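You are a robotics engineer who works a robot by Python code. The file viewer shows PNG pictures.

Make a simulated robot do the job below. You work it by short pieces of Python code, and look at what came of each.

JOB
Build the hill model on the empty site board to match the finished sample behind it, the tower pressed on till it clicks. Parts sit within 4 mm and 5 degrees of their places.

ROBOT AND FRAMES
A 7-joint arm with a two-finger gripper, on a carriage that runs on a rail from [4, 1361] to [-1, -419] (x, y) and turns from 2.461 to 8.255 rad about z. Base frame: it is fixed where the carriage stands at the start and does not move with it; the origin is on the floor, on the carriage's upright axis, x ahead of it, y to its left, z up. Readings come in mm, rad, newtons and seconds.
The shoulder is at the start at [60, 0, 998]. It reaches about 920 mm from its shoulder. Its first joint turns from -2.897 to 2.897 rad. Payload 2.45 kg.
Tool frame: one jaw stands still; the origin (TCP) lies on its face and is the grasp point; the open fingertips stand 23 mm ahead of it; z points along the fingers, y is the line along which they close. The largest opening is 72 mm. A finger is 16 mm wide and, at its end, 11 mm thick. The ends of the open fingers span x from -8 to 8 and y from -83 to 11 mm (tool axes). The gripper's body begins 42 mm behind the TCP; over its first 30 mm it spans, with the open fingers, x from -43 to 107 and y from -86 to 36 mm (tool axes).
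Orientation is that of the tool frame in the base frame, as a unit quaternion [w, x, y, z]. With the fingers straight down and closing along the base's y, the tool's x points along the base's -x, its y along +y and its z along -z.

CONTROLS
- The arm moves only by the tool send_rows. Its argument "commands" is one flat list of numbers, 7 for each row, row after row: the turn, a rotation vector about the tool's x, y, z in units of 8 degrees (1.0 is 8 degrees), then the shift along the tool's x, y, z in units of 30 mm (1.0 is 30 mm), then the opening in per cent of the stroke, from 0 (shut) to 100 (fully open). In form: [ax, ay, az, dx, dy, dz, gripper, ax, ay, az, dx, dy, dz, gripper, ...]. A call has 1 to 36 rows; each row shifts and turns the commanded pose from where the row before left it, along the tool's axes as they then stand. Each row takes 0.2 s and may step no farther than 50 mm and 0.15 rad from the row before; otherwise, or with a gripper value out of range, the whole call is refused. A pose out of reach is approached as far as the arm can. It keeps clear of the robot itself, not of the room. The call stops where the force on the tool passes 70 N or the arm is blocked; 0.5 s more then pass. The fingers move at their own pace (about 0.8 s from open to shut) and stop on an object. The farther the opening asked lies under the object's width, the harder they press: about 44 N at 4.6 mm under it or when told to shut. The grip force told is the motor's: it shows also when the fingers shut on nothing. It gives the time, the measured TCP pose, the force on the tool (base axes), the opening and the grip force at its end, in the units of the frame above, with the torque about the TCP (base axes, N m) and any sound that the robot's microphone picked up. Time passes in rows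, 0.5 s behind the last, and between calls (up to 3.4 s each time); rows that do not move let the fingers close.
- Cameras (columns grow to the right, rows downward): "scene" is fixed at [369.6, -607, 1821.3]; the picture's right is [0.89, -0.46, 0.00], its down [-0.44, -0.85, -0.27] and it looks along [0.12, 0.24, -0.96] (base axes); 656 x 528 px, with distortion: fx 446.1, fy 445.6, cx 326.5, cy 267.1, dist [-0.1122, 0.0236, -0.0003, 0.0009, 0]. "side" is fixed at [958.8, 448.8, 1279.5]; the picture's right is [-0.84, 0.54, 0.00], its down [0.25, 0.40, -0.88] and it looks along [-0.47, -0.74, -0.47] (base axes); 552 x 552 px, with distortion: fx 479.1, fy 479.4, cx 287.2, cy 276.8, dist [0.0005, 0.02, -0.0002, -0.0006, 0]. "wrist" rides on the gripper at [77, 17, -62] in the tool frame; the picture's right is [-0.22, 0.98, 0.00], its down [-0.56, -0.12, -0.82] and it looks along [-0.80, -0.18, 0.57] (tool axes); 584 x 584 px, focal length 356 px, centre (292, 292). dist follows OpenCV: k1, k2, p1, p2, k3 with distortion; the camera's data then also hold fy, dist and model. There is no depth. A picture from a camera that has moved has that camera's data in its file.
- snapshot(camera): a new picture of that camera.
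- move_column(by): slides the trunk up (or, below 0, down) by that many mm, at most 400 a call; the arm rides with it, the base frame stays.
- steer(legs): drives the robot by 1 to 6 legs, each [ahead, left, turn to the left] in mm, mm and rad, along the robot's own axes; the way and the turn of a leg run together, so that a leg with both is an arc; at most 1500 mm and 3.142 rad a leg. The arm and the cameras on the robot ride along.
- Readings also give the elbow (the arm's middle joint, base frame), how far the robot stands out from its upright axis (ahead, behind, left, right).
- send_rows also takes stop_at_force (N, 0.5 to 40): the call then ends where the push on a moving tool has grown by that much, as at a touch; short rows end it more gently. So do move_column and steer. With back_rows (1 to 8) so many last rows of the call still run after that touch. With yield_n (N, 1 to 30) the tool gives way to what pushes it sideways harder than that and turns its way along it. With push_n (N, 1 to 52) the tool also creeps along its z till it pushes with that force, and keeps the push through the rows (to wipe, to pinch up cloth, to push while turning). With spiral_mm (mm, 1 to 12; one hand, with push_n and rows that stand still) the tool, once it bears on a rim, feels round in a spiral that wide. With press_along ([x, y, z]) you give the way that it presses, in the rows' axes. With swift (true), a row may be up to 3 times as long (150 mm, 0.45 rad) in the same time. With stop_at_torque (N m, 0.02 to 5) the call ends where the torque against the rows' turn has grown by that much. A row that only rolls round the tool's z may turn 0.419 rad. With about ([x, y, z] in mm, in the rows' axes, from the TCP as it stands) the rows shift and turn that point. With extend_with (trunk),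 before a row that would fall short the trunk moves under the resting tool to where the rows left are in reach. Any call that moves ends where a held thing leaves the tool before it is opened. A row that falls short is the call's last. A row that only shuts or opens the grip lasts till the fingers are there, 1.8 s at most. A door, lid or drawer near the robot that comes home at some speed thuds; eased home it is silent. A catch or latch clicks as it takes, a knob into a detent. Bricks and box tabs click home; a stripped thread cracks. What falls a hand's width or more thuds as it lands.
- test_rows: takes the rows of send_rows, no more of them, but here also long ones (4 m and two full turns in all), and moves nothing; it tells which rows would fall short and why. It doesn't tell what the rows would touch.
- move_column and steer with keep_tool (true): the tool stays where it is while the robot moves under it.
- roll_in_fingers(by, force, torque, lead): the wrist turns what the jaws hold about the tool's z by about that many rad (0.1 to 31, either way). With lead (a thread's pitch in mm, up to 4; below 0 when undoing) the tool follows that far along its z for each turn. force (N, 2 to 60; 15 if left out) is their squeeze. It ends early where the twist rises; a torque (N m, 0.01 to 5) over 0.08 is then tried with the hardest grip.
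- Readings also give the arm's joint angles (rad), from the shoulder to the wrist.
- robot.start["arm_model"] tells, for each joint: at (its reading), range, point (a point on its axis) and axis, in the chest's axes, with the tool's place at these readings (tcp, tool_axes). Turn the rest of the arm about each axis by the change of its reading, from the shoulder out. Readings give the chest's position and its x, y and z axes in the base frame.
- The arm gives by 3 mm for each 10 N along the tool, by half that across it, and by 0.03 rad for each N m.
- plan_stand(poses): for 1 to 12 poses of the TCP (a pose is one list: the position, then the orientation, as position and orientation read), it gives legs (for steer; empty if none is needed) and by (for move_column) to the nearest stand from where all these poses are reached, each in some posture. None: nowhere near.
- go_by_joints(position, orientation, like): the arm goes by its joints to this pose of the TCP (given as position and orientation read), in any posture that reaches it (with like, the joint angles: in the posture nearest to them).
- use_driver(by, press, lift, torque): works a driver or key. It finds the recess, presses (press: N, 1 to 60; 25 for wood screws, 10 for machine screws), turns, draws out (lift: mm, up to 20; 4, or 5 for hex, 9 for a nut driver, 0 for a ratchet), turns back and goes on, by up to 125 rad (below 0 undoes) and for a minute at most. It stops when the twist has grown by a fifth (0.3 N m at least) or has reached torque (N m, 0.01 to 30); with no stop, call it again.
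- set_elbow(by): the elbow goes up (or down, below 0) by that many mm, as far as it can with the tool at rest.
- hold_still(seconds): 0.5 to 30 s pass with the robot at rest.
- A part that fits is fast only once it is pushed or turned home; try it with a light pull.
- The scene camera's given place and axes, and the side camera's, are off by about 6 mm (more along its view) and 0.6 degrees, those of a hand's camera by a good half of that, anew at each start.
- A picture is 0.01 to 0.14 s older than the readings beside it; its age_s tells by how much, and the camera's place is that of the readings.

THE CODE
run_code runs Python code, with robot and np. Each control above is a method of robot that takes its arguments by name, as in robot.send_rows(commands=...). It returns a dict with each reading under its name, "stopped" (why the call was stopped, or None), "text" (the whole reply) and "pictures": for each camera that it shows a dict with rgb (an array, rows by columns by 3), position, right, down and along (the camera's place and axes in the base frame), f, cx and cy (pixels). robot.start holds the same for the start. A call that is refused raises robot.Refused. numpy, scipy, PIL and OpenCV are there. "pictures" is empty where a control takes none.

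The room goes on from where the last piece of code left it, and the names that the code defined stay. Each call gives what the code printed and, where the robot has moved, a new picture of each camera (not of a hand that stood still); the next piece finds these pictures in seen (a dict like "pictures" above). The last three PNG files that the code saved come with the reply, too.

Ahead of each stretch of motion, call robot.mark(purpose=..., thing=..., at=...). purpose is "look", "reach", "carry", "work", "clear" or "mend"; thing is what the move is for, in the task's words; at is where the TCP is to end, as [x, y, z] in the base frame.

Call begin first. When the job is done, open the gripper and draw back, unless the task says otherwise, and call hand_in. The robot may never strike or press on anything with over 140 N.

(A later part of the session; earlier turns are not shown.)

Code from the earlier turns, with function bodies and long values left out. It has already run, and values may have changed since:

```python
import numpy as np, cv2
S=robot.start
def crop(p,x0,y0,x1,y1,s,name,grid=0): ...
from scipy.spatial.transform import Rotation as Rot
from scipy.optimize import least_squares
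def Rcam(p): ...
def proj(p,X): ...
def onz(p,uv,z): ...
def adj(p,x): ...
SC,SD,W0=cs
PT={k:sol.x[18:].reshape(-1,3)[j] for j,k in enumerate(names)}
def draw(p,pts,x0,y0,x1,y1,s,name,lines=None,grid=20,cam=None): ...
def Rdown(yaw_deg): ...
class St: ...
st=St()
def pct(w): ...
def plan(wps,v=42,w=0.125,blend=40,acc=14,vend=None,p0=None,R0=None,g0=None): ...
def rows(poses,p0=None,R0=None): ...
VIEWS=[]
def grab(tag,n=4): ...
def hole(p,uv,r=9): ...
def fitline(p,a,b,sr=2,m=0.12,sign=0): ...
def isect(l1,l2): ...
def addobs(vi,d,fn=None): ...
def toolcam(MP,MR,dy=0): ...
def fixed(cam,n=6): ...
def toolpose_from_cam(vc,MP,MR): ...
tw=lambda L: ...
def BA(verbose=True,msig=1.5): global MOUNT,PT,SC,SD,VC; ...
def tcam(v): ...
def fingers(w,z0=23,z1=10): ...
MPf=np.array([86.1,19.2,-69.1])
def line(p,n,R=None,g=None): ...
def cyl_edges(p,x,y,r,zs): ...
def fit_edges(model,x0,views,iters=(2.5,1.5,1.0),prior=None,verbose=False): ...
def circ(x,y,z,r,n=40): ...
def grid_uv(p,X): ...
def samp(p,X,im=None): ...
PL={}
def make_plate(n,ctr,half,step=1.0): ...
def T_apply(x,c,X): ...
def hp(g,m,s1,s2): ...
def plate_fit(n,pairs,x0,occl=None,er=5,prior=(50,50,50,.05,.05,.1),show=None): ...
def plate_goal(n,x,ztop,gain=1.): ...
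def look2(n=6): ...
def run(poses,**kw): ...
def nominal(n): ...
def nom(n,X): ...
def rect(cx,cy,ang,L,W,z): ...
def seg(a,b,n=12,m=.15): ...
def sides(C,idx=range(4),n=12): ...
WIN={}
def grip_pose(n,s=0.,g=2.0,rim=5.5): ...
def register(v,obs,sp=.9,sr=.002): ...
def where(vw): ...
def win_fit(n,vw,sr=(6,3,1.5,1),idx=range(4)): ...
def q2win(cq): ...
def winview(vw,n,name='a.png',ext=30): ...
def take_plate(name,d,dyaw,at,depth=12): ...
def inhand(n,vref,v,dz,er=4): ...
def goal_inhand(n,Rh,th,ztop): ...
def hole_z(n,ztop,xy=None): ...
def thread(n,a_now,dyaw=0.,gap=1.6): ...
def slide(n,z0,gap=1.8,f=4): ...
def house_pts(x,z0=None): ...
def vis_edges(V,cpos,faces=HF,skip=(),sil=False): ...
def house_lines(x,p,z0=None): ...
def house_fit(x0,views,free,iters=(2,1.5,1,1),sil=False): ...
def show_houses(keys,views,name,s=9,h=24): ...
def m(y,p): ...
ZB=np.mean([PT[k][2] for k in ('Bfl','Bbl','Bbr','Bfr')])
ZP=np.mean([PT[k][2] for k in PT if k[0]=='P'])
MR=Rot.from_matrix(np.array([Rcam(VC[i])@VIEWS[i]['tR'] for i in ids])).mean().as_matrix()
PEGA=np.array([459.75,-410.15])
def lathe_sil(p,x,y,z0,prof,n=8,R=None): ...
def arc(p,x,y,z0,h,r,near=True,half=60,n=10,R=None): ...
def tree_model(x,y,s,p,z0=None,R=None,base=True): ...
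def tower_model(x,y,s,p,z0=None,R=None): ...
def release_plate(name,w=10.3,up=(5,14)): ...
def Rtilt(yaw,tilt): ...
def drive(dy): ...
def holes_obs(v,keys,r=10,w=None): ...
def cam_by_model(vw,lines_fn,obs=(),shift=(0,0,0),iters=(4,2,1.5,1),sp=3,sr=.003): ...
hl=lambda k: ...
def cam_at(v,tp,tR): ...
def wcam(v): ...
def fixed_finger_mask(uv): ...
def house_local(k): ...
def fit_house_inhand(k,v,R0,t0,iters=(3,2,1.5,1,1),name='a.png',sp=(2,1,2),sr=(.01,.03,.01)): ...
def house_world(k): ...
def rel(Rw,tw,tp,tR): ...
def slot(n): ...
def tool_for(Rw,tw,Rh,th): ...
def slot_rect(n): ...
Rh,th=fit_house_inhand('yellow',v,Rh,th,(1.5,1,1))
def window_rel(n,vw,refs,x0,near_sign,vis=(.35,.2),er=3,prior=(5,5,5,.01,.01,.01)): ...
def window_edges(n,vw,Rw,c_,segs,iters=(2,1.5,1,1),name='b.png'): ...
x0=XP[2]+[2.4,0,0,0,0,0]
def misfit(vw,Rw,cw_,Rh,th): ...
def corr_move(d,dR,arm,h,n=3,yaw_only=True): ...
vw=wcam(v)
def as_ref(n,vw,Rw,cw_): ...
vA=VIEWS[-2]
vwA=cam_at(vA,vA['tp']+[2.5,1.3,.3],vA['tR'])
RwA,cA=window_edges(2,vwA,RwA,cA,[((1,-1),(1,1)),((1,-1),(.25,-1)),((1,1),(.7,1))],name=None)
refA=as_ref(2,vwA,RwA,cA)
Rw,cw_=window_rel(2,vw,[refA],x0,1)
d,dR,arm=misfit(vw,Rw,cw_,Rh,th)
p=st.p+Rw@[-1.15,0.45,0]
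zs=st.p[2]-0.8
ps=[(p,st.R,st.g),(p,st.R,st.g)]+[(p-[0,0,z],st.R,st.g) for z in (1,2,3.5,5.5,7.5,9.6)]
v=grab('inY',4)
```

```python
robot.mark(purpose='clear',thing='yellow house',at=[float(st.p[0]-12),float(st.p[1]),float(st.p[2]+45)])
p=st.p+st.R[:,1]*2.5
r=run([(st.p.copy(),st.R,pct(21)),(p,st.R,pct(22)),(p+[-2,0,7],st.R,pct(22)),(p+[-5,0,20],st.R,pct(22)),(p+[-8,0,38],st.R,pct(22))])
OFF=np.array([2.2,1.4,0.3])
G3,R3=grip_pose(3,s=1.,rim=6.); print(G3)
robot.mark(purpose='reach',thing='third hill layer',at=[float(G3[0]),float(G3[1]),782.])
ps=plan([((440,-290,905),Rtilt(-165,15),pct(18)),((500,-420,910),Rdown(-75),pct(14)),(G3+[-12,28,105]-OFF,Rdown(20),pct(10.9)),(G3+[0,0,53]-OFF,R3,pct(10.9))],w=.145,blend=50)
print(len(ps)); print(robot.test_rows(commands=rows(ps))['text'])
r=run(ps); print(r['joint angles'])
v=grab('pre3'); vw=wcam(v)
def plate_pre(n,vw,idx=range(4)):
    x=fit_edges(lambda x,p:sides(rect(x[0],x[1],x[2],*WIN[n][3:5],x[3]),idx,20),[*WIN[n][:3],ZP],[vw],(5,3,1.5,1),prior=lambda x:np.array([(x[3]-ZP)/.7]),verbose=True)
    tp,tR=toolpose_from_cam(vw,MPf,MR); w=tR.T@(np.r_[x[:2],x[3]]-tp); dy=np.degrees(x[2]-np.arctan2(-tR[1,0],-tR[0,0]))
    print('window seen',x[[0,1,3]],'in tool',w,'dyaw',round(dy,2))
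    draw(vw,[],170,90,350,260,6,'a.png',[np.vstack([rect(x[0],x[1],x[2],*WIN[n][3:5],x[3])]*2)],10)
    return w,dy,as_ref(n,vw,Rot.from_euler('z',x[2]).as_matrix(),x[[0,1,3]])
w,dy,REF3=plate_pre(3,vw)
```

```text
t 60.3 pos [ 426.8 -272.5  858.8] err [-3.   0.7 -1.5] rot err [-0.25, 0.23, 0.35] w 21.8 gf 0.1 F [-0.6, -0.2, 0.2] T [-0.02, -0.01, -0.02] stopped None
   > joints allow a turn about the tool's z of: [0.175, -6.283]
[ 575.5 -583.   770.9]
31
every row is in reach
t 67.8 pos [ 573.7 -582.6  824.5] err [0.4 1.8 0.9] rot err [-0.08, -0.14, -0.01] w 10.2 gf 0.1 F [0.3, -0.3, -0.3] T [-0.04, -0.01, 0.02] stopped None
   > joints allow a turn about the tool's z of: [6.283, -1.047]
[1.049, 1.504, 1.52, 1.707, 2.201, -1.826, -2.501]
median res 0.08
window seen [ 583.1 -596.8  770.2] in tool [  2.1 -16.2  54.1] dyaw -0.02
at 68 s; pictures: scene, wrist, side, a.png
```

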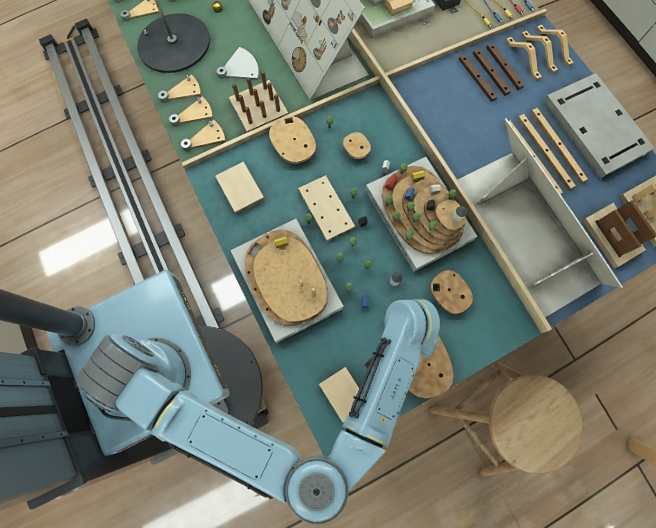

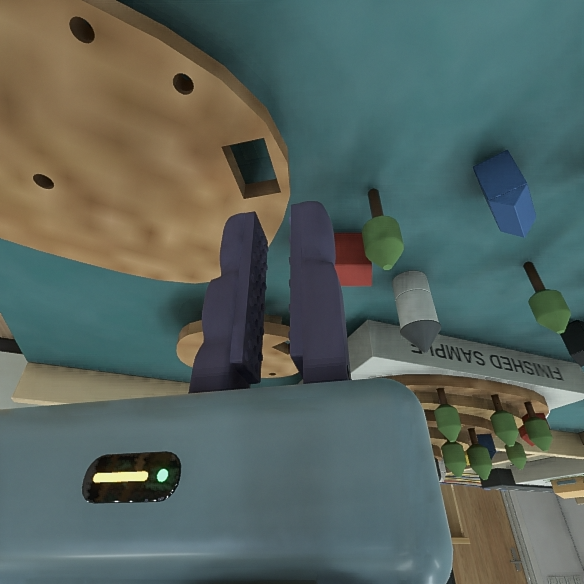

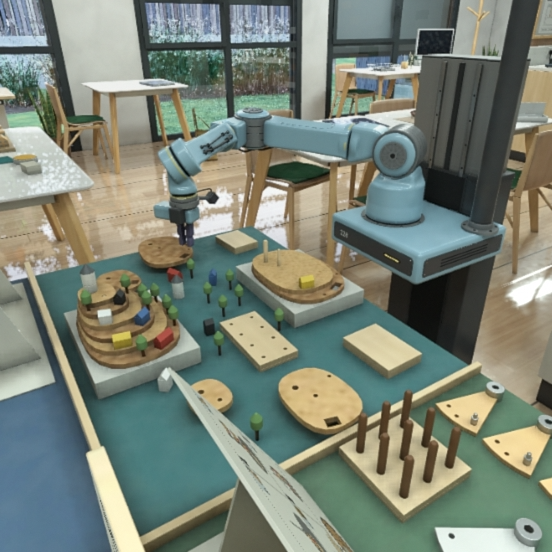

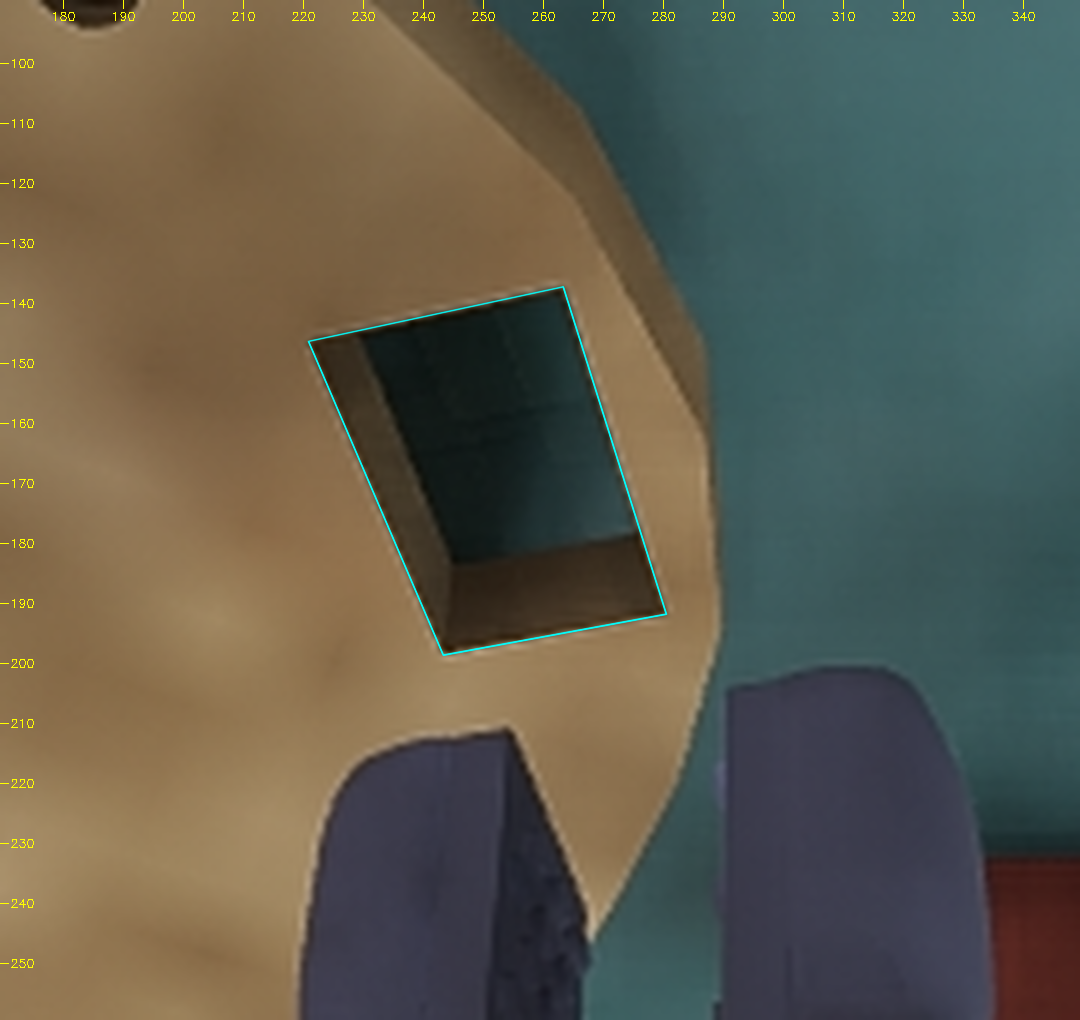

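```python
print(st.last['elbow'])
ok=take_plate('third hill layer',(2.7,0.2,53.9),0.,[392.,-292.,810.])
if ok:
    r=run([(st.p+[0,0,z],st.R,0.) for z in (3,10,22,38,54,66,72)])
    vh=grab('hold3'); Rh,th,xh,cur=inhand(3,REF3,vh,[2,2,42.9,0,0,0])
    draw(cur,[],0,50,330,400,3,'a.png',[T_apply(xh,PL[3]['a'],np.vstack([rect(*WIN[3],ZP)]*2))]+[T_apply(xh,PL[3]['a'],circ(*PT[k],r_)) for k,r_ in (('P3a',5.2),('P3b',3.7),('P3t1',3.4),('P3t2',3.4))])
    print(st.last['elbow'],st.last['joint angles'])
```

```text
[296.2, -748.9, 1025.5]
t 70.0 pos [ 571.3 -584.1  780.9] err [0.3 1.6 0.2] rot err [-0.08, -0.14, -0.01] w 10.2 gf 0.1 F [-0.2, -0.3, -0.8] T [0.0, -0.03, 0.04] stopped None
   > joints allow a turn about the tool's z of: [6.283, -1.047]
t 70.9 pos [ 571.4 -585.6  781.1] err [-0.3  1.2  0.4] rot err [-0.08, -0.14, -0.01] w 6.1 gf 42.5 F [-0.6, 0.6, -1.0] T [-0.02, -0.01, 0.01] stopped None
   > mean force: [-0.03, -0.24, -0.33]
   > joints allow a turn about the tool's z of: [6.283, -1.047]
t 72.7 pos [ 569.3 -585.2  853.2] err [-2.4  1.6  0.5] rot err [0.03, -0.11, -0.01] w 6.1 gf 42.5 F [0.5, -0.3, -1.3] T [-0.02, 0.01, 0.02] stopped None
   > joints allow a turn about the tool's z of: [6.283, -1.047]
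a [636.27, -706.02, 813.9] b [624.25, -672.09, 814.04] dir 109.51 rot [0.3, -0.19, 0.24] corr [np.float64(0.92)] [7430]
in tool: a [  20.7 -135.8   11.3] b [  11.9 -100.9   11.1] normal [-0.28, 0.22]
  window [ -2.1 -14.   10.7]
[286.0, -749.5, 1047.0] [1.063, 1.445, 1.538, 1.716, 2.267, -1.836, -2.501]
at 73 s; pictures: scene, wrist, side, a.png
```

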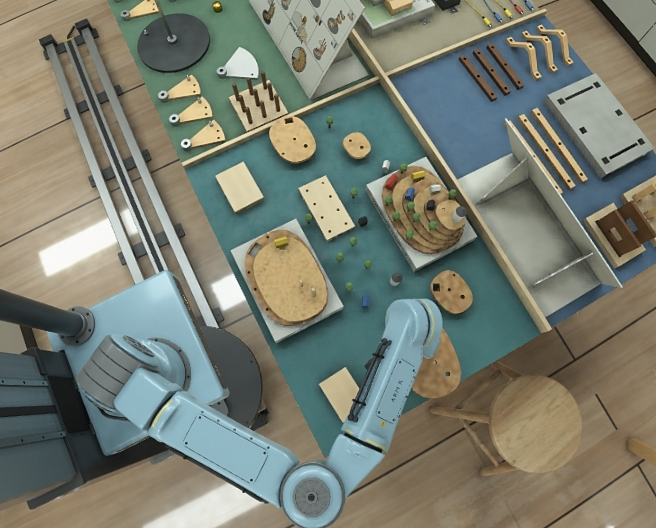

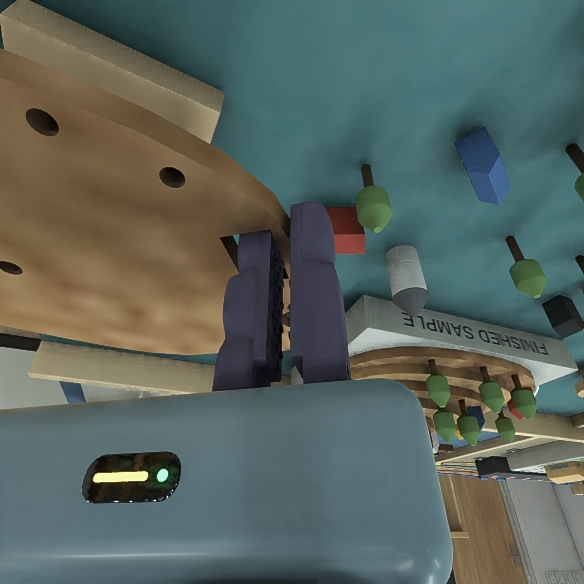

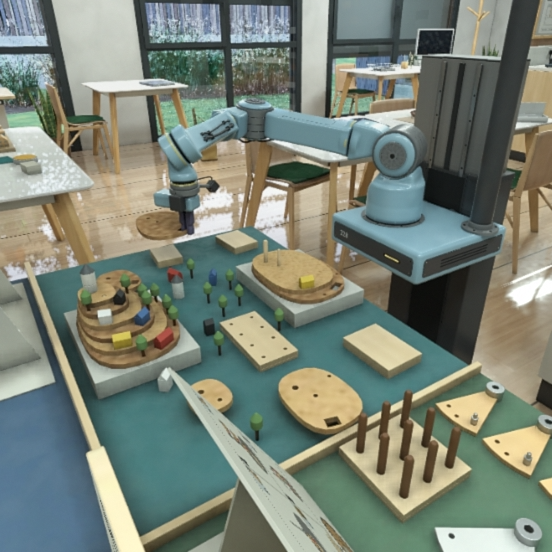

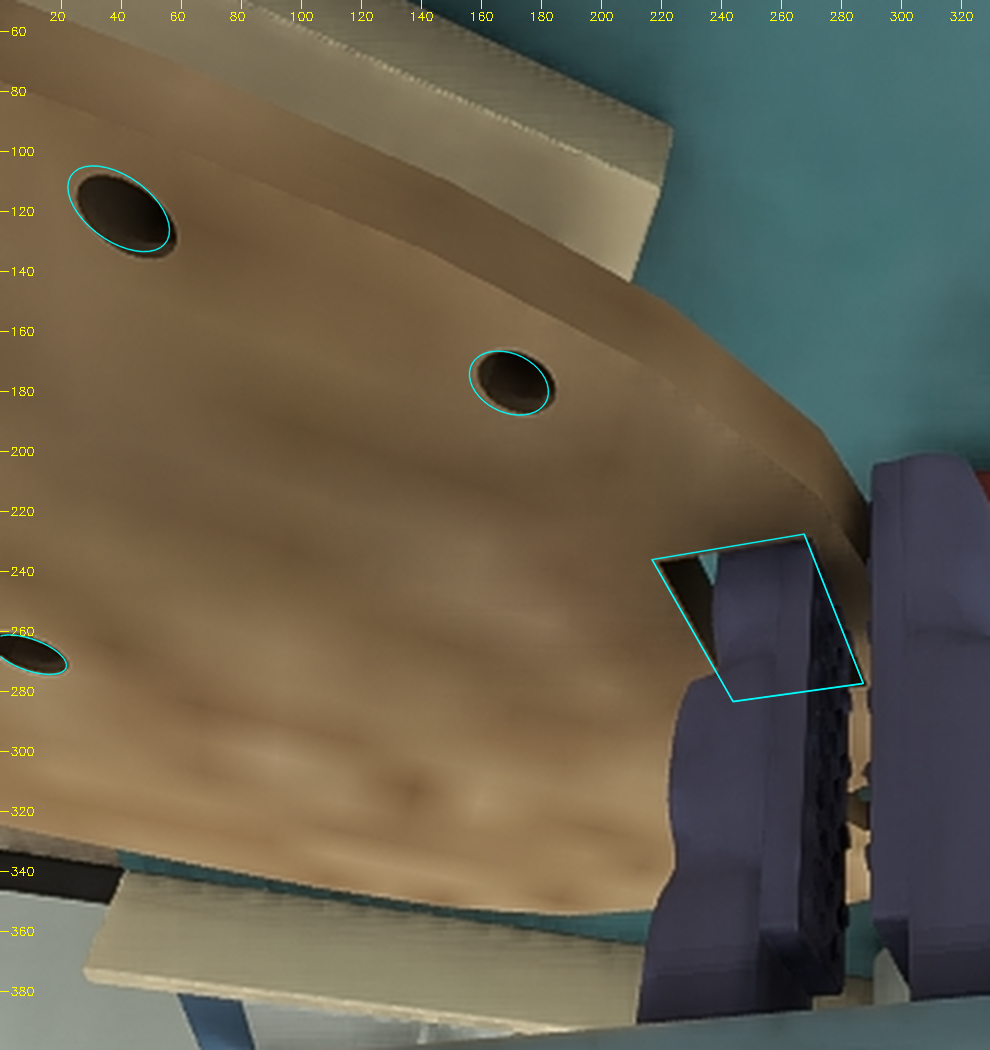

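```python
AM=S['arm_model']; Q0=np.array(AM['at']); AP=np.array(AM['point']); AX=np.array(AM['axis']); AX/=np.linalg.norm(AX,axis=1)[:,None]; QR=np.array(AM['range'])
def fk(q,base=None):
    base=np.array(st.last['chest position']) if base is None else np.array(base); R=np.eye(3); t=np.zeros(3); pts=[]
    for i in range(7):
        pts.append(R@AP[i]+t+base); Ri=Rot.from_rotvec(AX[i]*(q[i]-Q0[i])).as_matrix(); t=R@(AP[i]-Ri@AP[i])+t; R=R@Ri
    return R@AM['tcp']+t+base,R@np.array(AM['tool_axes']).T,np.array(pts)
def ik(p,R,q0,base=None,q3=None):
    def f(q):
        a,b,_=fk(q,base); r=[(a-p),Rot.from_matrix(b@R.T).as_rotvec()*300,(q-q0)*.02]
        if q3 is not None: r.append([(q[2]-q3)*100])
        return np.concatenate(r)
    s=least_squares(f,np.array(q0,float)); return s.x,np.abs(s.fun[:6]).max()
q=np.array(st.last['joint angles']); print(fk(q)[0],st.last['position'])
pg,Rg,xg=goal_inhand(3,Rh,th,ZB+74+5+10); print(pg,np.degrees(np.arctan2(-Rg[1,0],-Rg[0,0])))
for name,(p_,R_) in {'now':(st.p,st.R),'site':(pg,Rg)}.items():
    qq=q.copy()
    for q3 in (1.5,1.1,.7,.3,0,-.3):
        qq,e=ik(p_,R_,qq,q3=q3); print(name,'flipped',qq.round(2).tolist(),round(e,2),fk(qq)[2][3])
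    qq,e=ik(p_,R_,np.array([0,.6,0,1.9,-.4,.8,-.2]),q3=0.); print(name,'normal',qq.round(2).tolist(),round(e,2),fk(qq)[2][3])
```

```text
[ 570.4 -584.4  854. ] [569.3, -585.2, 853.2]
[ 389.1 -292.4  875.9] 38.535303345644145
now flipped [1.06, 1.42, 1.5, 1.71, 2.27, -1.79, -2.54] 0.0 [ 288.8 -747.7 1058. ]
now flipped [0.97, 1.09, 1.1, 1.71, 2.4, -1.29, -2.86] 0.0 [ 296.7 -700.2 1168.4]
now flipped [0.77, 0.89, 0.7, 1.71, 2.66, -0.97, -3.2] 0.0 [ 315.3 -630.7 1231.3]
now flipped [0.52, 0.79, 0.3, 1.71, 3.02, -0.82, -3.57] 0.0 [ 336.  -562.5 1258.7]
now flipped [0.32, 0.76, 0.0, 1.71, 3.34, -0.78, -3.85] 0.0 [ 351.9 -513.7 1264.2]
now flipped [0.12, 0.79, -0.3, 1.71, 3.68, -0.82, -4.11] 0.0 [ 368.4 -465.1 1258.8]
now normal [0.32, 0.76, 0.0, 1.71, -0.2, 0.78, -1.11] 0.0 [ 351.8 -513.7 1264.2]
site flipped [0.62, 1.17, 1.5, 2.36, 2.25, -1.48, -1.7] 0.0 [ 386.5 -603.4 1152.6]
site flipped [0.48, 0.74, 1.1, 2.36, 2.27, -0.87, -2.13] 0.0 [ 330.  -517.6 1285. ]
site flipped [0.21, 0.54, 0.7, 2.36, 2.5, -0.57, -2.52] 0.0 [ 292.1 -439.6 1331.4]
site flipped [-0.11, 0.45, 0.3, 2.36, 2.88, -0.44, -2.97] 0.0 [ 267.3 -381.3 1346.4]
site flipped [-0.36, 0.44, 0.0, 2.36, 3.23, -0.41, -3.34] 0.0 [ 252.4 -343.1 1349.1]
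site flipped [-0.61, 0.45, -0.3, 2.36, 3.6, -0.43, -3.69] 0.0 [ 238.3 -304.7 1346.4]
site normal [-0.36, 0.44, 0.0, 2.36, -0.12, 0.41, -0.4] 0.0 [ 252.4 -343.2 1349.1]
at 73 s; pictures: none, as the robot has not moved
```

```python
ps=plan([(st.p+[-25,35,38],None,0.),(pg+[25,-45,14],Rg,0.),(pg,Rg,0.)],v=36,acc=10,blend=40)
print(robot.test_rows(commands=rows(ps))['text'])
r=run(ps+[ps[-1]]); print(r['joint angles'],r['elbow'])
cs_,cd_=look2()
x3=plate_fit(3,[(SC,cs_),(SD,cd_)],xg,prior=(50,50,2,.002,.002,.1))
L=[T_apply(x3,PL[3]['a'],circ(*PL[3][k],r_)) for k,r_ in (('a',5.2),('b',3.7))]
draw(cs_,[],240,215,350,325,8,'a.png',L,10); draw(cd_,[],235,190,345,290,9,'b.png',L,10)
```

```text
every row is in reach
t 76.1 pos [ 387.8 -293.2  874.1] err [-1.3 -0.8 -1.8] rot err [0.09, -0.05, 0.0] w 6.1 gf 43.1 F [-0.1, 0.1, -0.9] T [0.02, 0.03, 0.0] stopped None
   > joints allow a turn about the tool's z of: [5.934, -2.094]
[0.62, 1.197, 1.515, 2.365, 2.244, -1.517, -1.674] [390.8, -605.8, 1142.7]
a [456.72, -410.16, 864.96] b [442.09, -377.27, 864.83] dir 113.98 rot [-0.24, 0.02, 4.7] corr [np.float64(0.99), np.float64(0.96)] [1567, 13727]
at 76 s; pictures: scene, wrist, side, a.png, b.png
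```

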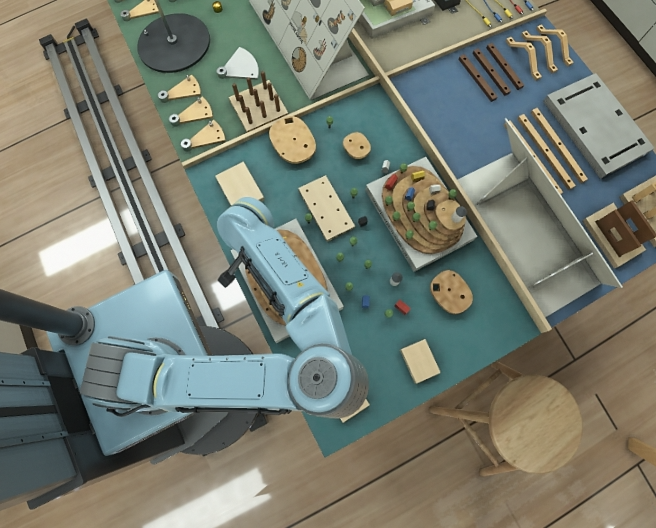

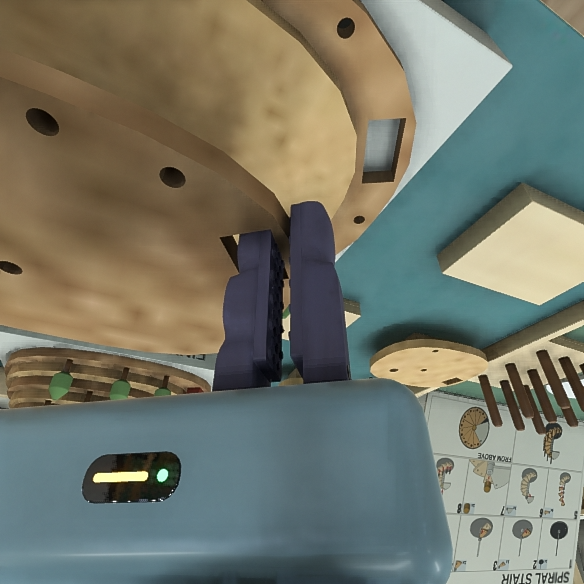

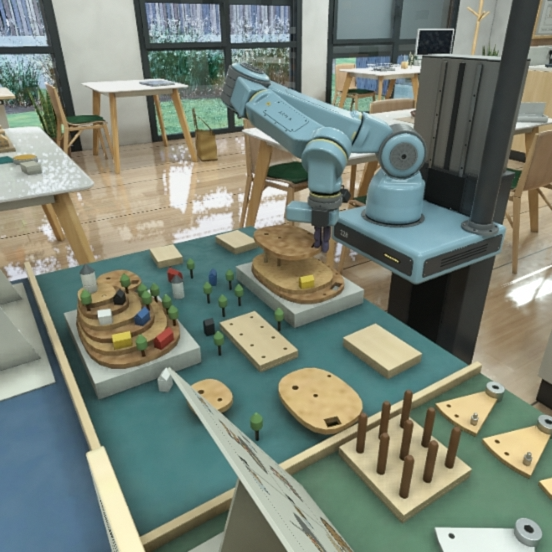

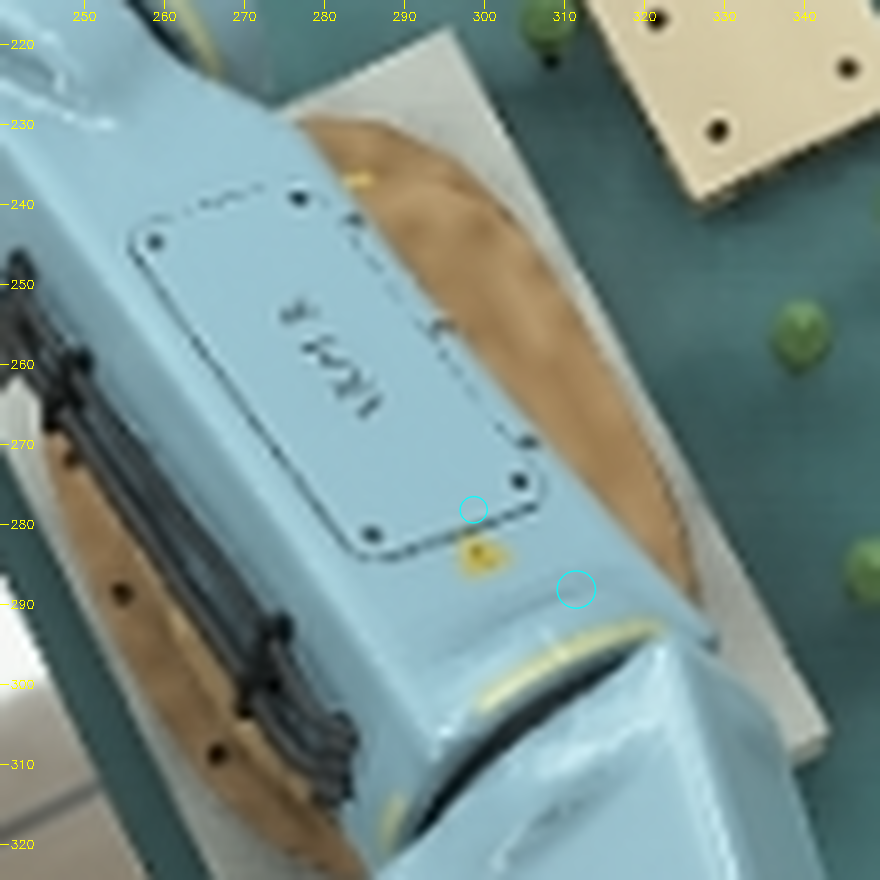

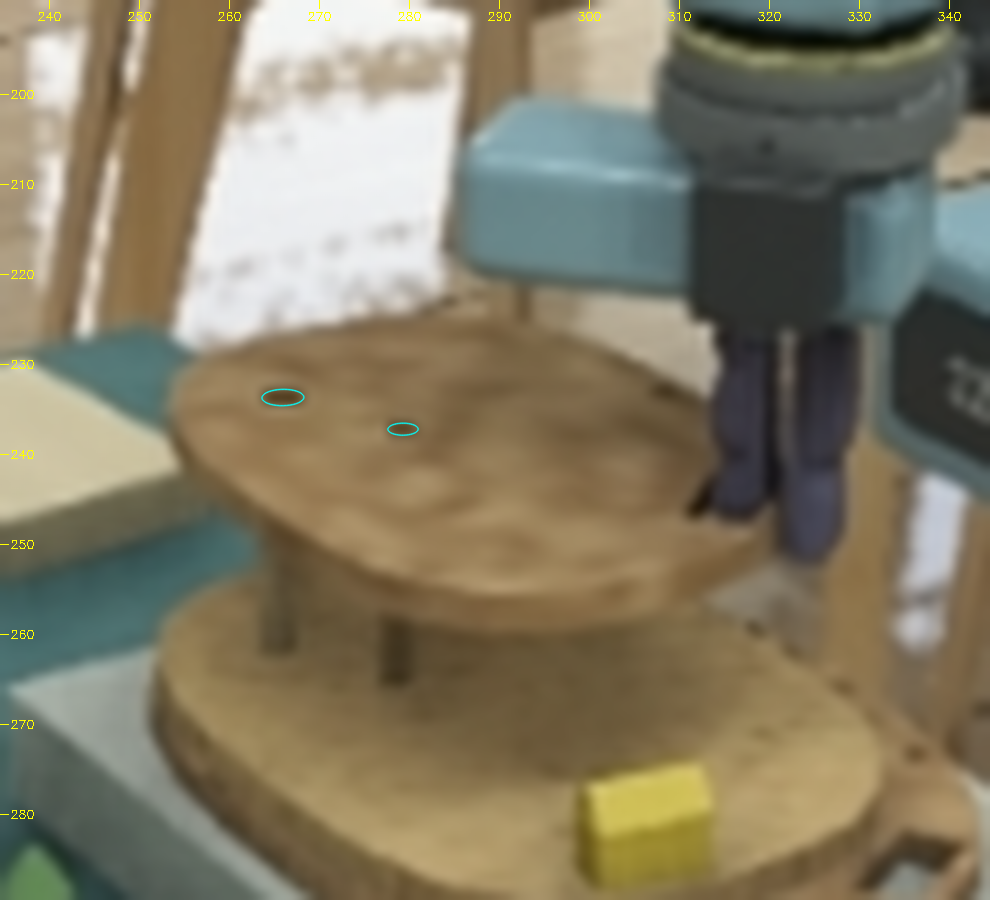

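```python
v=grab('over3',6); vw=wcam(v); w_=adj(vw,np.r_[-1.8,-1,-1,0,0,0])
obs=holes_obs(v,['P4a','P4b','P4t1'],7,w_)
la=fitline(v,(450,6),(510,64),2.5); lb=fitline(v,(509,69),(420,175),2.5); obs.append((PT['Bfl'],isect(la,lb))); print(obs)
obs+=[(nom(1,PT['P1t1']),hole(v,(359,219.5),10)),(nom(1,PT['P1t2']),hole(v,(345.5,28),16))]
vw2=register(v,obs[:4],sp=2); tp,tR=where(vw2)
print('layer 1 holes',[onz(vw2,o[1],ZB+10.1)-o[0] for o in obs[4:]])
Rh2,th2,xh,cur=inhand(3,REF3,v,xh)
print('hole a',tp+tR@(Rh2@PL[3]['a']+th2),'hole b',tp+tR@(Rh2@PL[3]['b']+th2))
```

```text
[(array([625.7, -39.2, 770.9]), array([393.3, 369.9])), (array([609.3,  -6.8, 771. ]), array([423.5, 369.6])), (array([563.2, -32.5, 770.9]), array([435. , 350.6])), (array([ 330.7, -214. ,  776.5]), array([510.9,  68. ]))]
reg [-3. -0.  1.] [0.03, -0.02, 0.02] res [0.2, -0.0, -0.1, 0.1, -0.1, 0.0, 0.0, -0.0]
TCP seen [ 387.8 -291.4  876.3] minus cmd [-1.3  1.   0.4] rot [0.08, -0.04, 0.02]
layer 1 holes [array([-0.8, -0.4,  0.1]), array([-1.2, -0.9,  0. ])]
a [636.49, -706.06, 813.73] b [624.28, -672.2, 813.99] dir 109.83 rot [0.51, -0.23, 0.56] corr [np.float64(0.91)] [7402]
in tool: a [  20.5 -136.    11.5] b [  11.9 -101.    11.2] normal [-0.43, 0.37]
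  window [ -1.5 -14.   10.5]
hole a [ 456.5 -410.6  865.4] hole b [ 441.4 -377.9  865.5]
at 76 s; pictures: none, as the robot has not moved
```

```python
OFF=np.array([-1.3,1.0,0.3])
a_now=np.array([456.6,-410.4,865.1]); p=st.p+np.r_[PEGA,ZB+84+1.6]-a_now
r=run(line(p,2)+[(p,st.R,0.)])
cs_,cd_=look2()
xg=x3+np.r_[np.r_[PEGA,ZB+85.6]-a_now,0,0,0]
x3=plate_fit(3,[(SC,cs_),(SD,cd_)],xg,prior=(50,50,2,.002,.002,.1))
v=grab('over3b',6); vw=wcam(v)
obs=holes_obs(v,['P4a','P4b','P4t1'],7,vw); cB=proj(vw,PT['Bfl'])[0]; dB=cB-[510.9,68]
la=fitline(v,np.array((452,8))+dB,np.array((510,66))+dB,3.5); lb=fitline(v,np.array((509,70))+dB,np.array((420,175))+dB,3.5); obs.append((PT['Bfl'],isect(la,lb)))
vw2=register(v,obs,sp=2); tp,tR=where(vw2)
print('hole a',tp+tR@(Rh2@PL[3]['a']+th2),'hole b',tp+tR@(Rh2@PL[3]['b']+th2))
```

```text
t 76.9 pos [ 390.6 -291.3  873. ] err [-1.7  0.8  0. ] rot err [0.09, -0.05, 0.0] w 6.1 gf 42.9 F [-0.7, -0.5, 0.3] T [0.05, 0.06, -0.01] stopped None
   > joints allow a turn about the tool's z of: [5.934, -2.094]
a [460.77, -409.71, 863.08] b [446.21, -376.79, 862.95] dir 113.87 rot [-0.24, 0.04, 4.6] corr [np.float64(0.99), np.float64(0.96)] [1618, 13698]
reg [-0.1 -0.4  1. ] [0.03, -0.04, 0.03] res [0.1, 0.0, -0.1, 0.1, 0.0, -0.0, -0.0, -0.0]
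TCP seen [ 392.  -290.9  874.4] minus cmd [-0.3  1.2  1.4] rot [0.08, -0.07, 0.03]
hole a [ 460.7 -410.1  863.5] hole b [ 445.6 -377.4  863.6]
at 77 s; pictures: scene, wrist, side
```

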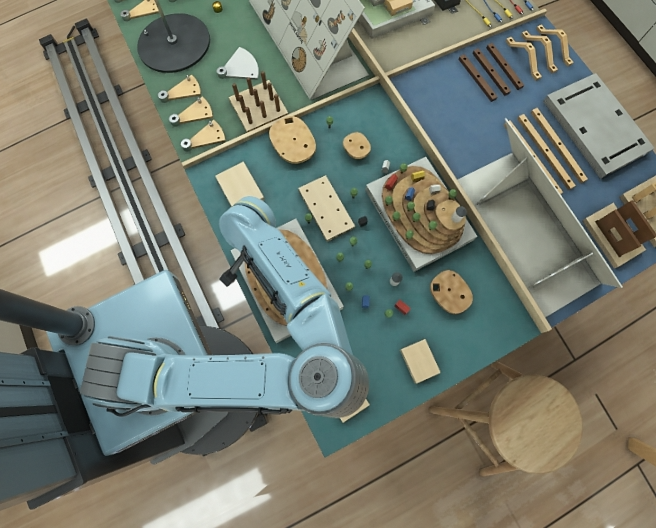

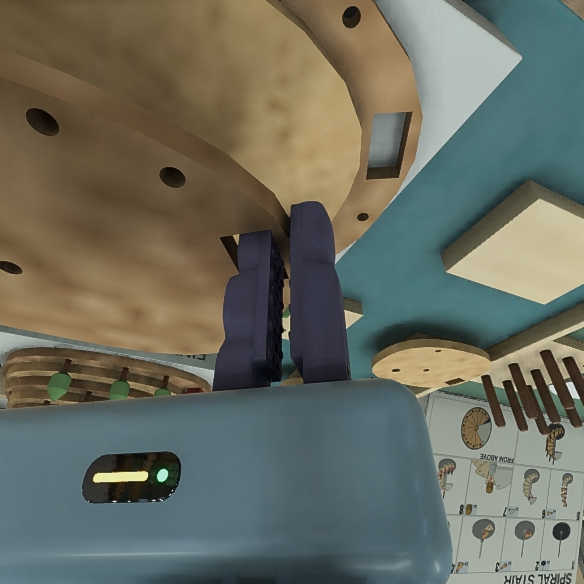

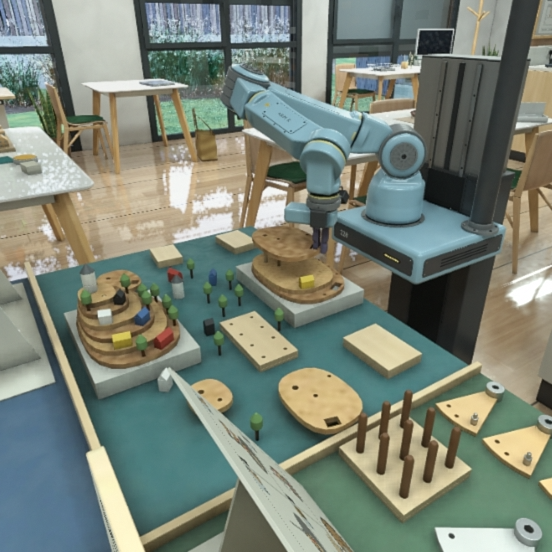

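```python
z0,ok=thread(3,np.array([460.65,-409.9,863.3]),0.15)
if ok: r=slide(3,z0,gap=2.8)
cs_,cd_=look2()
xg=nominal(3); xg[2]+=st.p[2]-z0-(ZB+30)
x3=plate_fit(3,[(SC,cs_),(SD,cd_)],xg,prior=(50,50,2,.002,.002,.1))
crop(cd_,225,215,375,330,8,'b.png',10)
```

```text
t 78.4 pos [ 391.4 -293.   863.3] err [ 0.3 -0.5 -0.9] rot err [-0.02, -0.09, -0.26] w 6.1 gf 43.0 F [0.4, 1.1, -0.3] T [0.02, 0.02, -0.01] stopped None
   > joints allow a turn about the tool's z of: [5.934, -2.094]
hole a top expected 854.5 seen 854.1 (0.10 px)
t 80.5 pos [ 390.5 -291.1  839.7] err [-0.6  1.4  0. ] rot err [-0.41, -0.35, -0.4] w 6.1 gf 43.1 F [-0.6, -3.0, -0.8] T [-0.03, -0.02, -0.03] stopped stopped in row 8: the force on the tool changed by as much as was asked; the commanded pose now lies on the row's line, as far along as the tool got
   > joints allow a turn about the tool's z of: [5.934, -2.269]
   > stopped in row 8: the force on the tool changed by as much as was asked; the commanded pose now lies on the row's line, as far along as the tool got
a [459.23, -409.96, 831.28] b [445.01, -376.89, 830.73] dir 113.26 rot [-0.87, -0.23, 3.99] corr [np.float64(1.0), np.float64(0.95)] [943, 13468]
at 80 s; pictures: scene, wrist, side, b.png
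```

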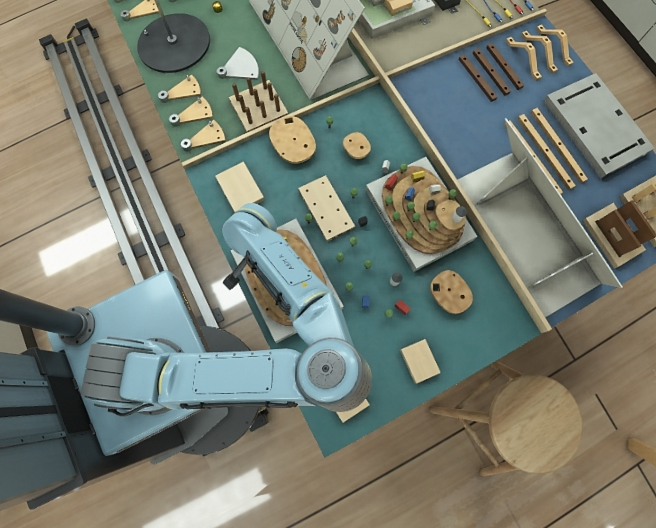

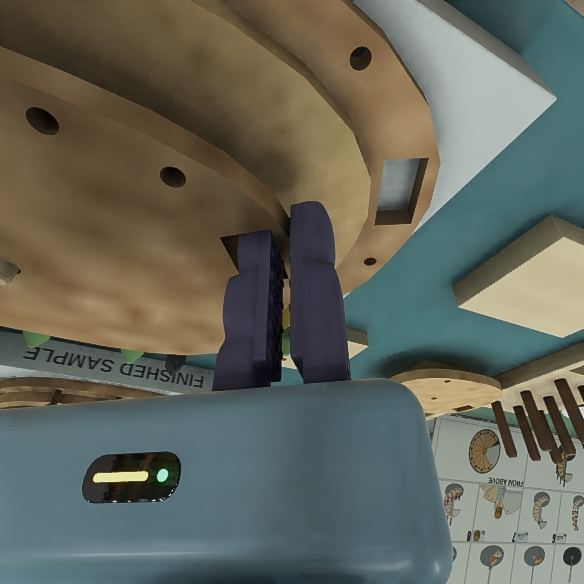

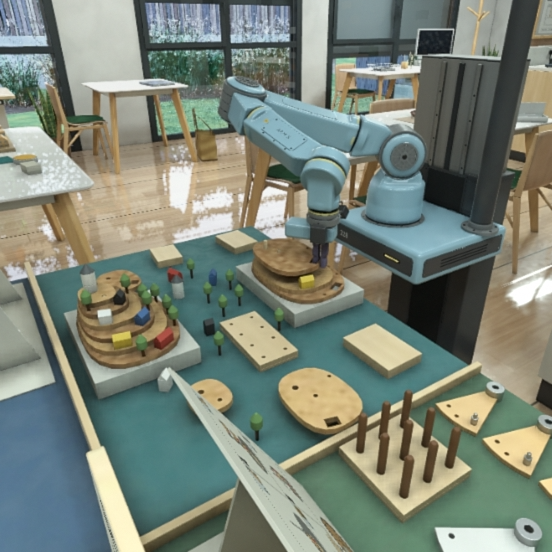

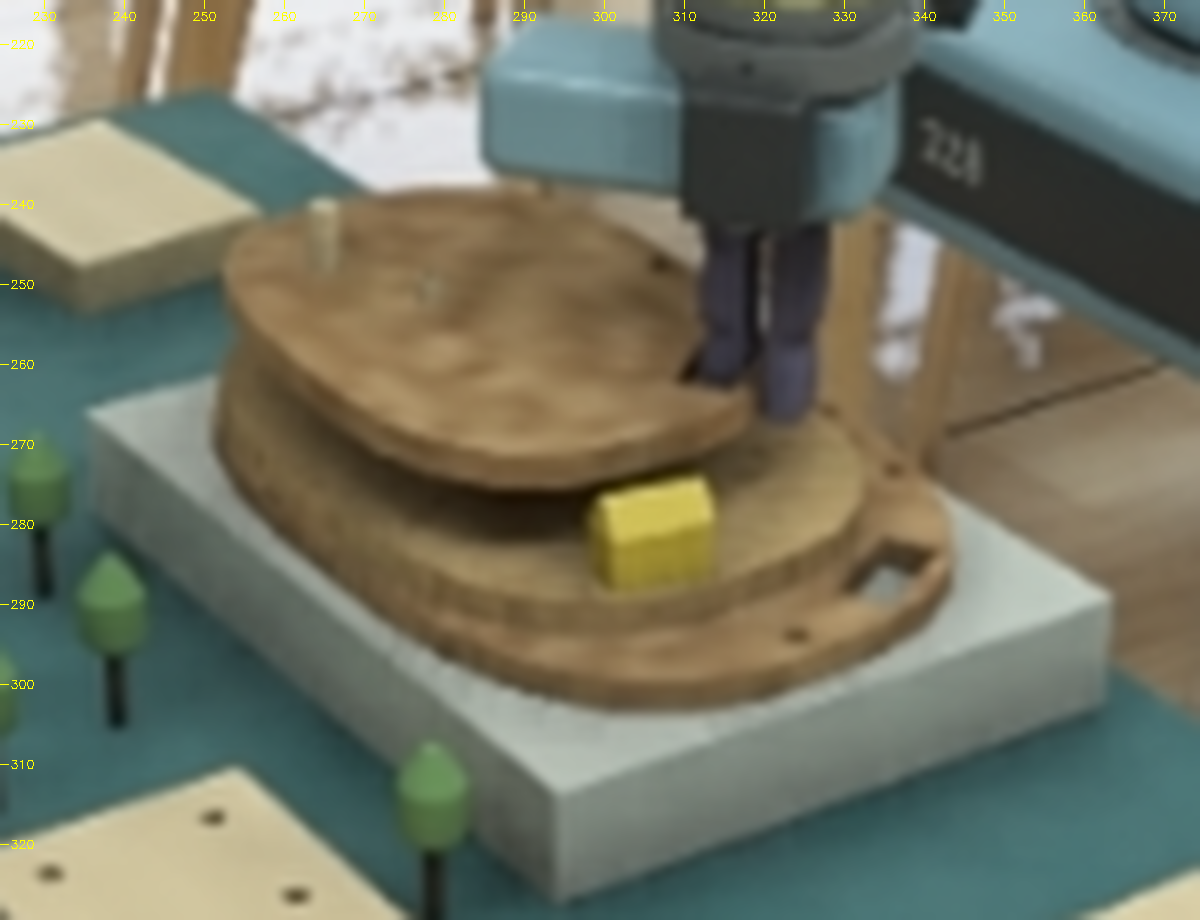

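```python
D=Rot.from_rotvec(np.radians([0.5,0.2,0.8])).as_matrix(); a_=np.r_[PEGA,831.]
p=a_+D@(st.p+OFF-a_)-OFF+[0.3,-0.7,0]; R=D@st.R; zt=p[2]-(831.-(ZB+30+2.9))+0.0
ps=[(p-[0,0,1],R,0.)]+[(np.r_[p[:2],z],R,0.) for z in np.linspace(p[2]-1,zt,7)[1:]]
r=run(ps+[ps[-1]]*2,stop_at_force=5)
cs_,cd_=look2()
xg=nominal(3); xg[2]+=3
x3=plate_fit(3,[(SC,cs_),(SD,cd_)],xg,prior=(50,50,2,.002,.002,.1))
v=grab('down3',6); vw=wcam(v)
crop(cd_,225,215,375,330,8,'b.png',10)
```

```text
t 83.1 pos [ 388.  -294.2  819.8] err [-1.8  0.1  0.4] rot err [-0.01, 0.01, 0.03] w 6.1 gf 43.3 F [0.2, -0.6, 0.2] T [0.02, 0.02, 0.02] stopped None
   > mean force: [0.06, -0.04, -0.37]
   > joints allow a turn about the tool's z of: [6.109, -2.094]
a [459.93, -410.26, 809.17] b [444.71, -377.64, 809.19] dir 115.01 rot [0.0, 0.08, 5.74] corr [np.float64(0.99), np.float64(0.85)] [903, 13607]
at 83 s; pictures: scene, wrist, side, b.png
```

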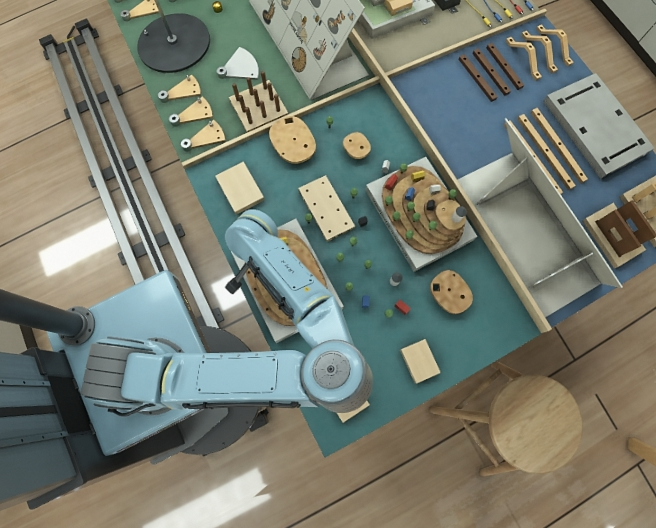

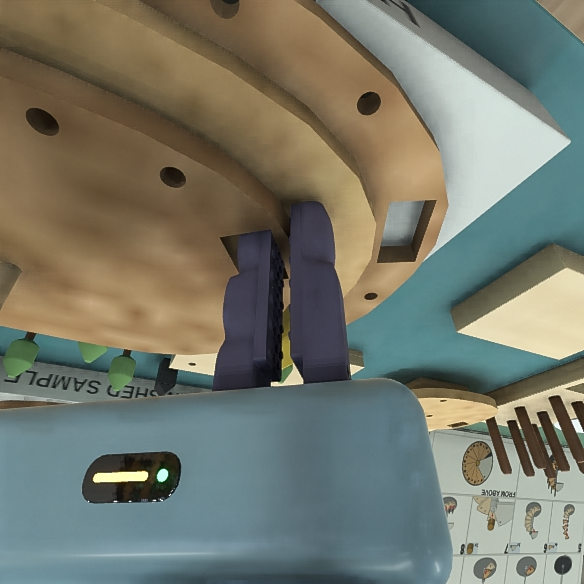

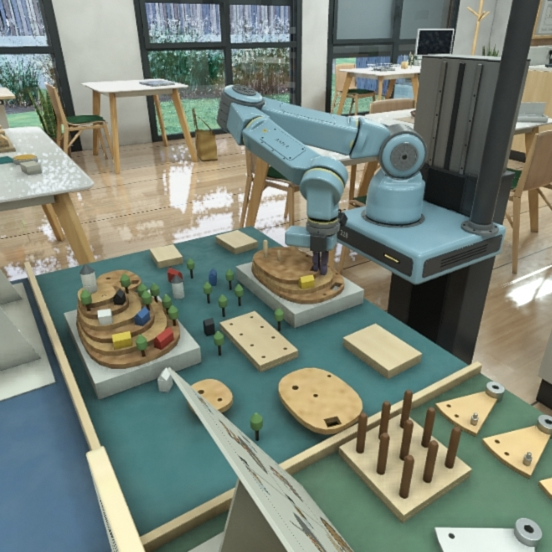

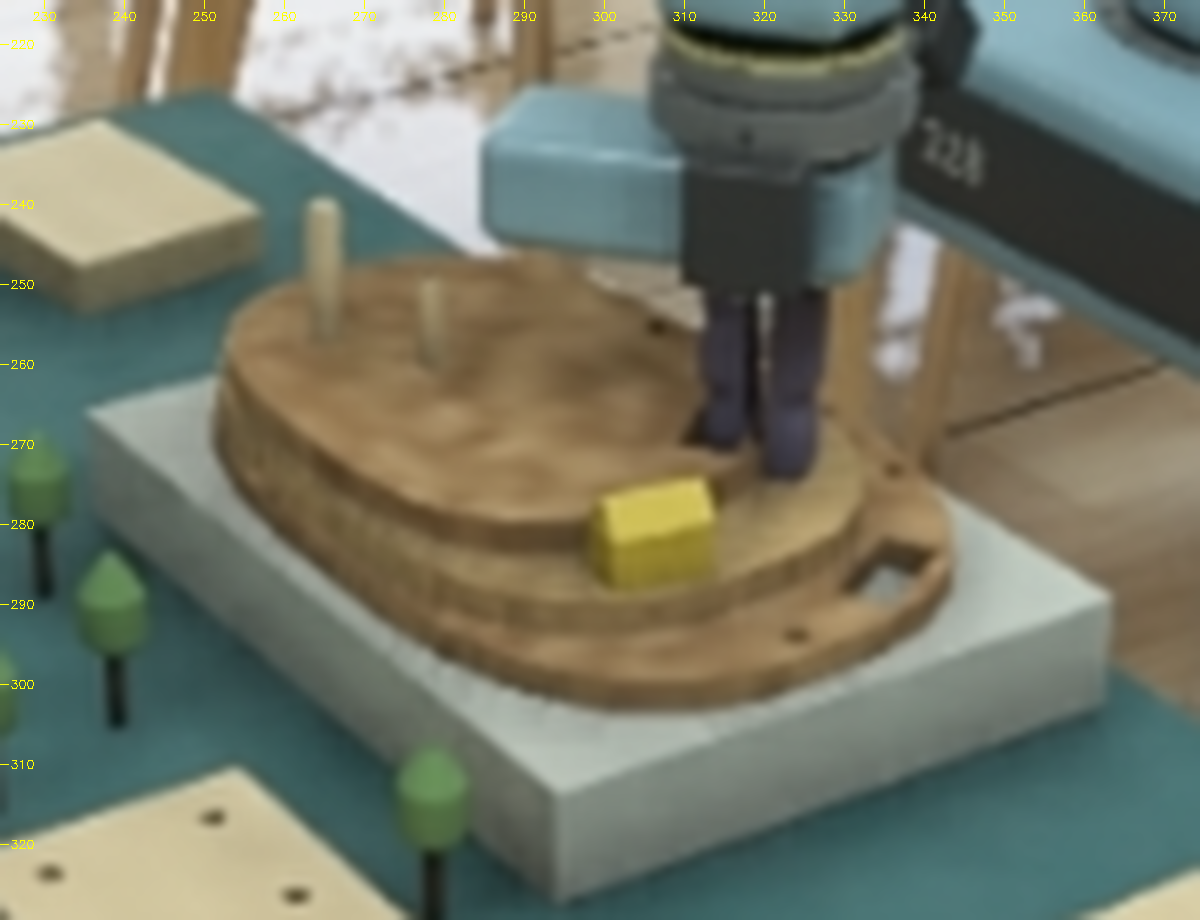

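```python
G4,R4=grip_pose(4,s=0.,rim=5.); print(G4,np.degrees(WIN[4][2]))
q=np.array(st.last['joint angles'])
pl=st.p+[0,0,85]; qs,e=ik(pl,st.R,q,q3=q[2]); print(qs.round(2).tolist(),e)
pe=np.array([600.,-105,905]); qe,e=ik(pe,R4,np.array([-.5,.8,0,1.5,-.4,.9,.3]),q3=0.); print(qe.round(2).tolist(),e)
HAND=np.array([[x,y,z] for x,y,z in [(0,0,23),(0,-22,23),(-43,-86,-42),(43,-86,-42),(-43,36,-42),(43,36,-42),(107,0,-50),(107,36,-50)]],float)
for t in np.linspace(0,1,11):
    p_,R_,J=fk(qs+(qe-qs)*t); H=HAND@R_.T+p_
    print(round(t,1),p_,'tilt',round(np.degrees(np.arccos(-R_[2,2]))),'lowest',H[H[:,2].argmin()],'elbow',J[3])
```

```text
[625.3  66.1 770.9] -16.14079795809541
[0.63, 0.9, 1.4, 2.33, 2.33, -1.19, -1.99] 2.1809456711707753e-06
[-0.52, 0.86, -0.0, 1.29, -0.32, 1.16, 0.49] 5.781056037106126e-07
0.0 [ 389.8 -294.3  904.4] tilt 0 lowest [ 403.6 -311.2  881.3] elbow [ 340.5 -575.9 1244.1]
0.1 [ 450.4 -251.   890.5] tilt 12 lowest [ 463.4 -267.7  866.8] elbow [ 358.3 -544.6 1241.3]
0.2 [ 504.2 -209.3  883.6] tilt 23 lowest [ 516.9 -224.   858.3] elbow [ 372.3 -512.  1238.7]
0.3 [ 546.8 -169.2  882.2] tilt 33 lowest [ 559.4 -180.4  855.2] elbow [ 382.4 -478.3 1236.3]
0.4 [ 575.1 -132.   883.3] tilt 40 lowest [ 587.4 -139.1  854.8] elbow [ 388.6 -444.2 1234.4]
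0.5 [ 589.3 -100.2  883.6] tilt 43 lowest [ 547.1 -189.5  848.4] elbow [ 390.8 -410.  1232.8]
0.6 [592.2 -77.5 881.2] tilt 43 lowest [ 550.4 -167.6  847.3] elbow [ 389.2 -376.  1231.7]
0.7 [589.6 -67.2 876.8] tilt 37 lowest [593.3 -71.2 845.4] elbow [ 383.9 -342.8 1231. ]
0.8 [587.6 -70.5 874.8] tilt 28 lowest [587.5 -79.2 844.2] elbow [ 375.  -310.6 1230.9]
0.9 [590.9 -84.9 881.9] tilt 15 lowest [ 587.6 -100.1  854.1] elbow [ 362.6 -279.7 1231.4]
code60:9: RuntimeWarning: invalid value encountered in arccos
  print(round(t,1),p_,'tilt',round(np.degrees(np.arccos(-R_[2,2]))),'lowest',H[H[:,2].argmin()],'elbow',J[3])
Traceback (most recent call last):
  File "code60", line 9, in <module>
    print(round(t,1),p_,'tilt',round(np.degrees(np.arccos(-R_[2,2]))),'lowest',H[H[:,2].argmin()],'elbow',J[3])
                               ~~~~~^^^^^^^^^^^^^^^^^^^^^^^^^^^^^^^^^
ValueError: cannot convert float NaN to integer
at 83 s; pictures: none, as the robot has not moved
```

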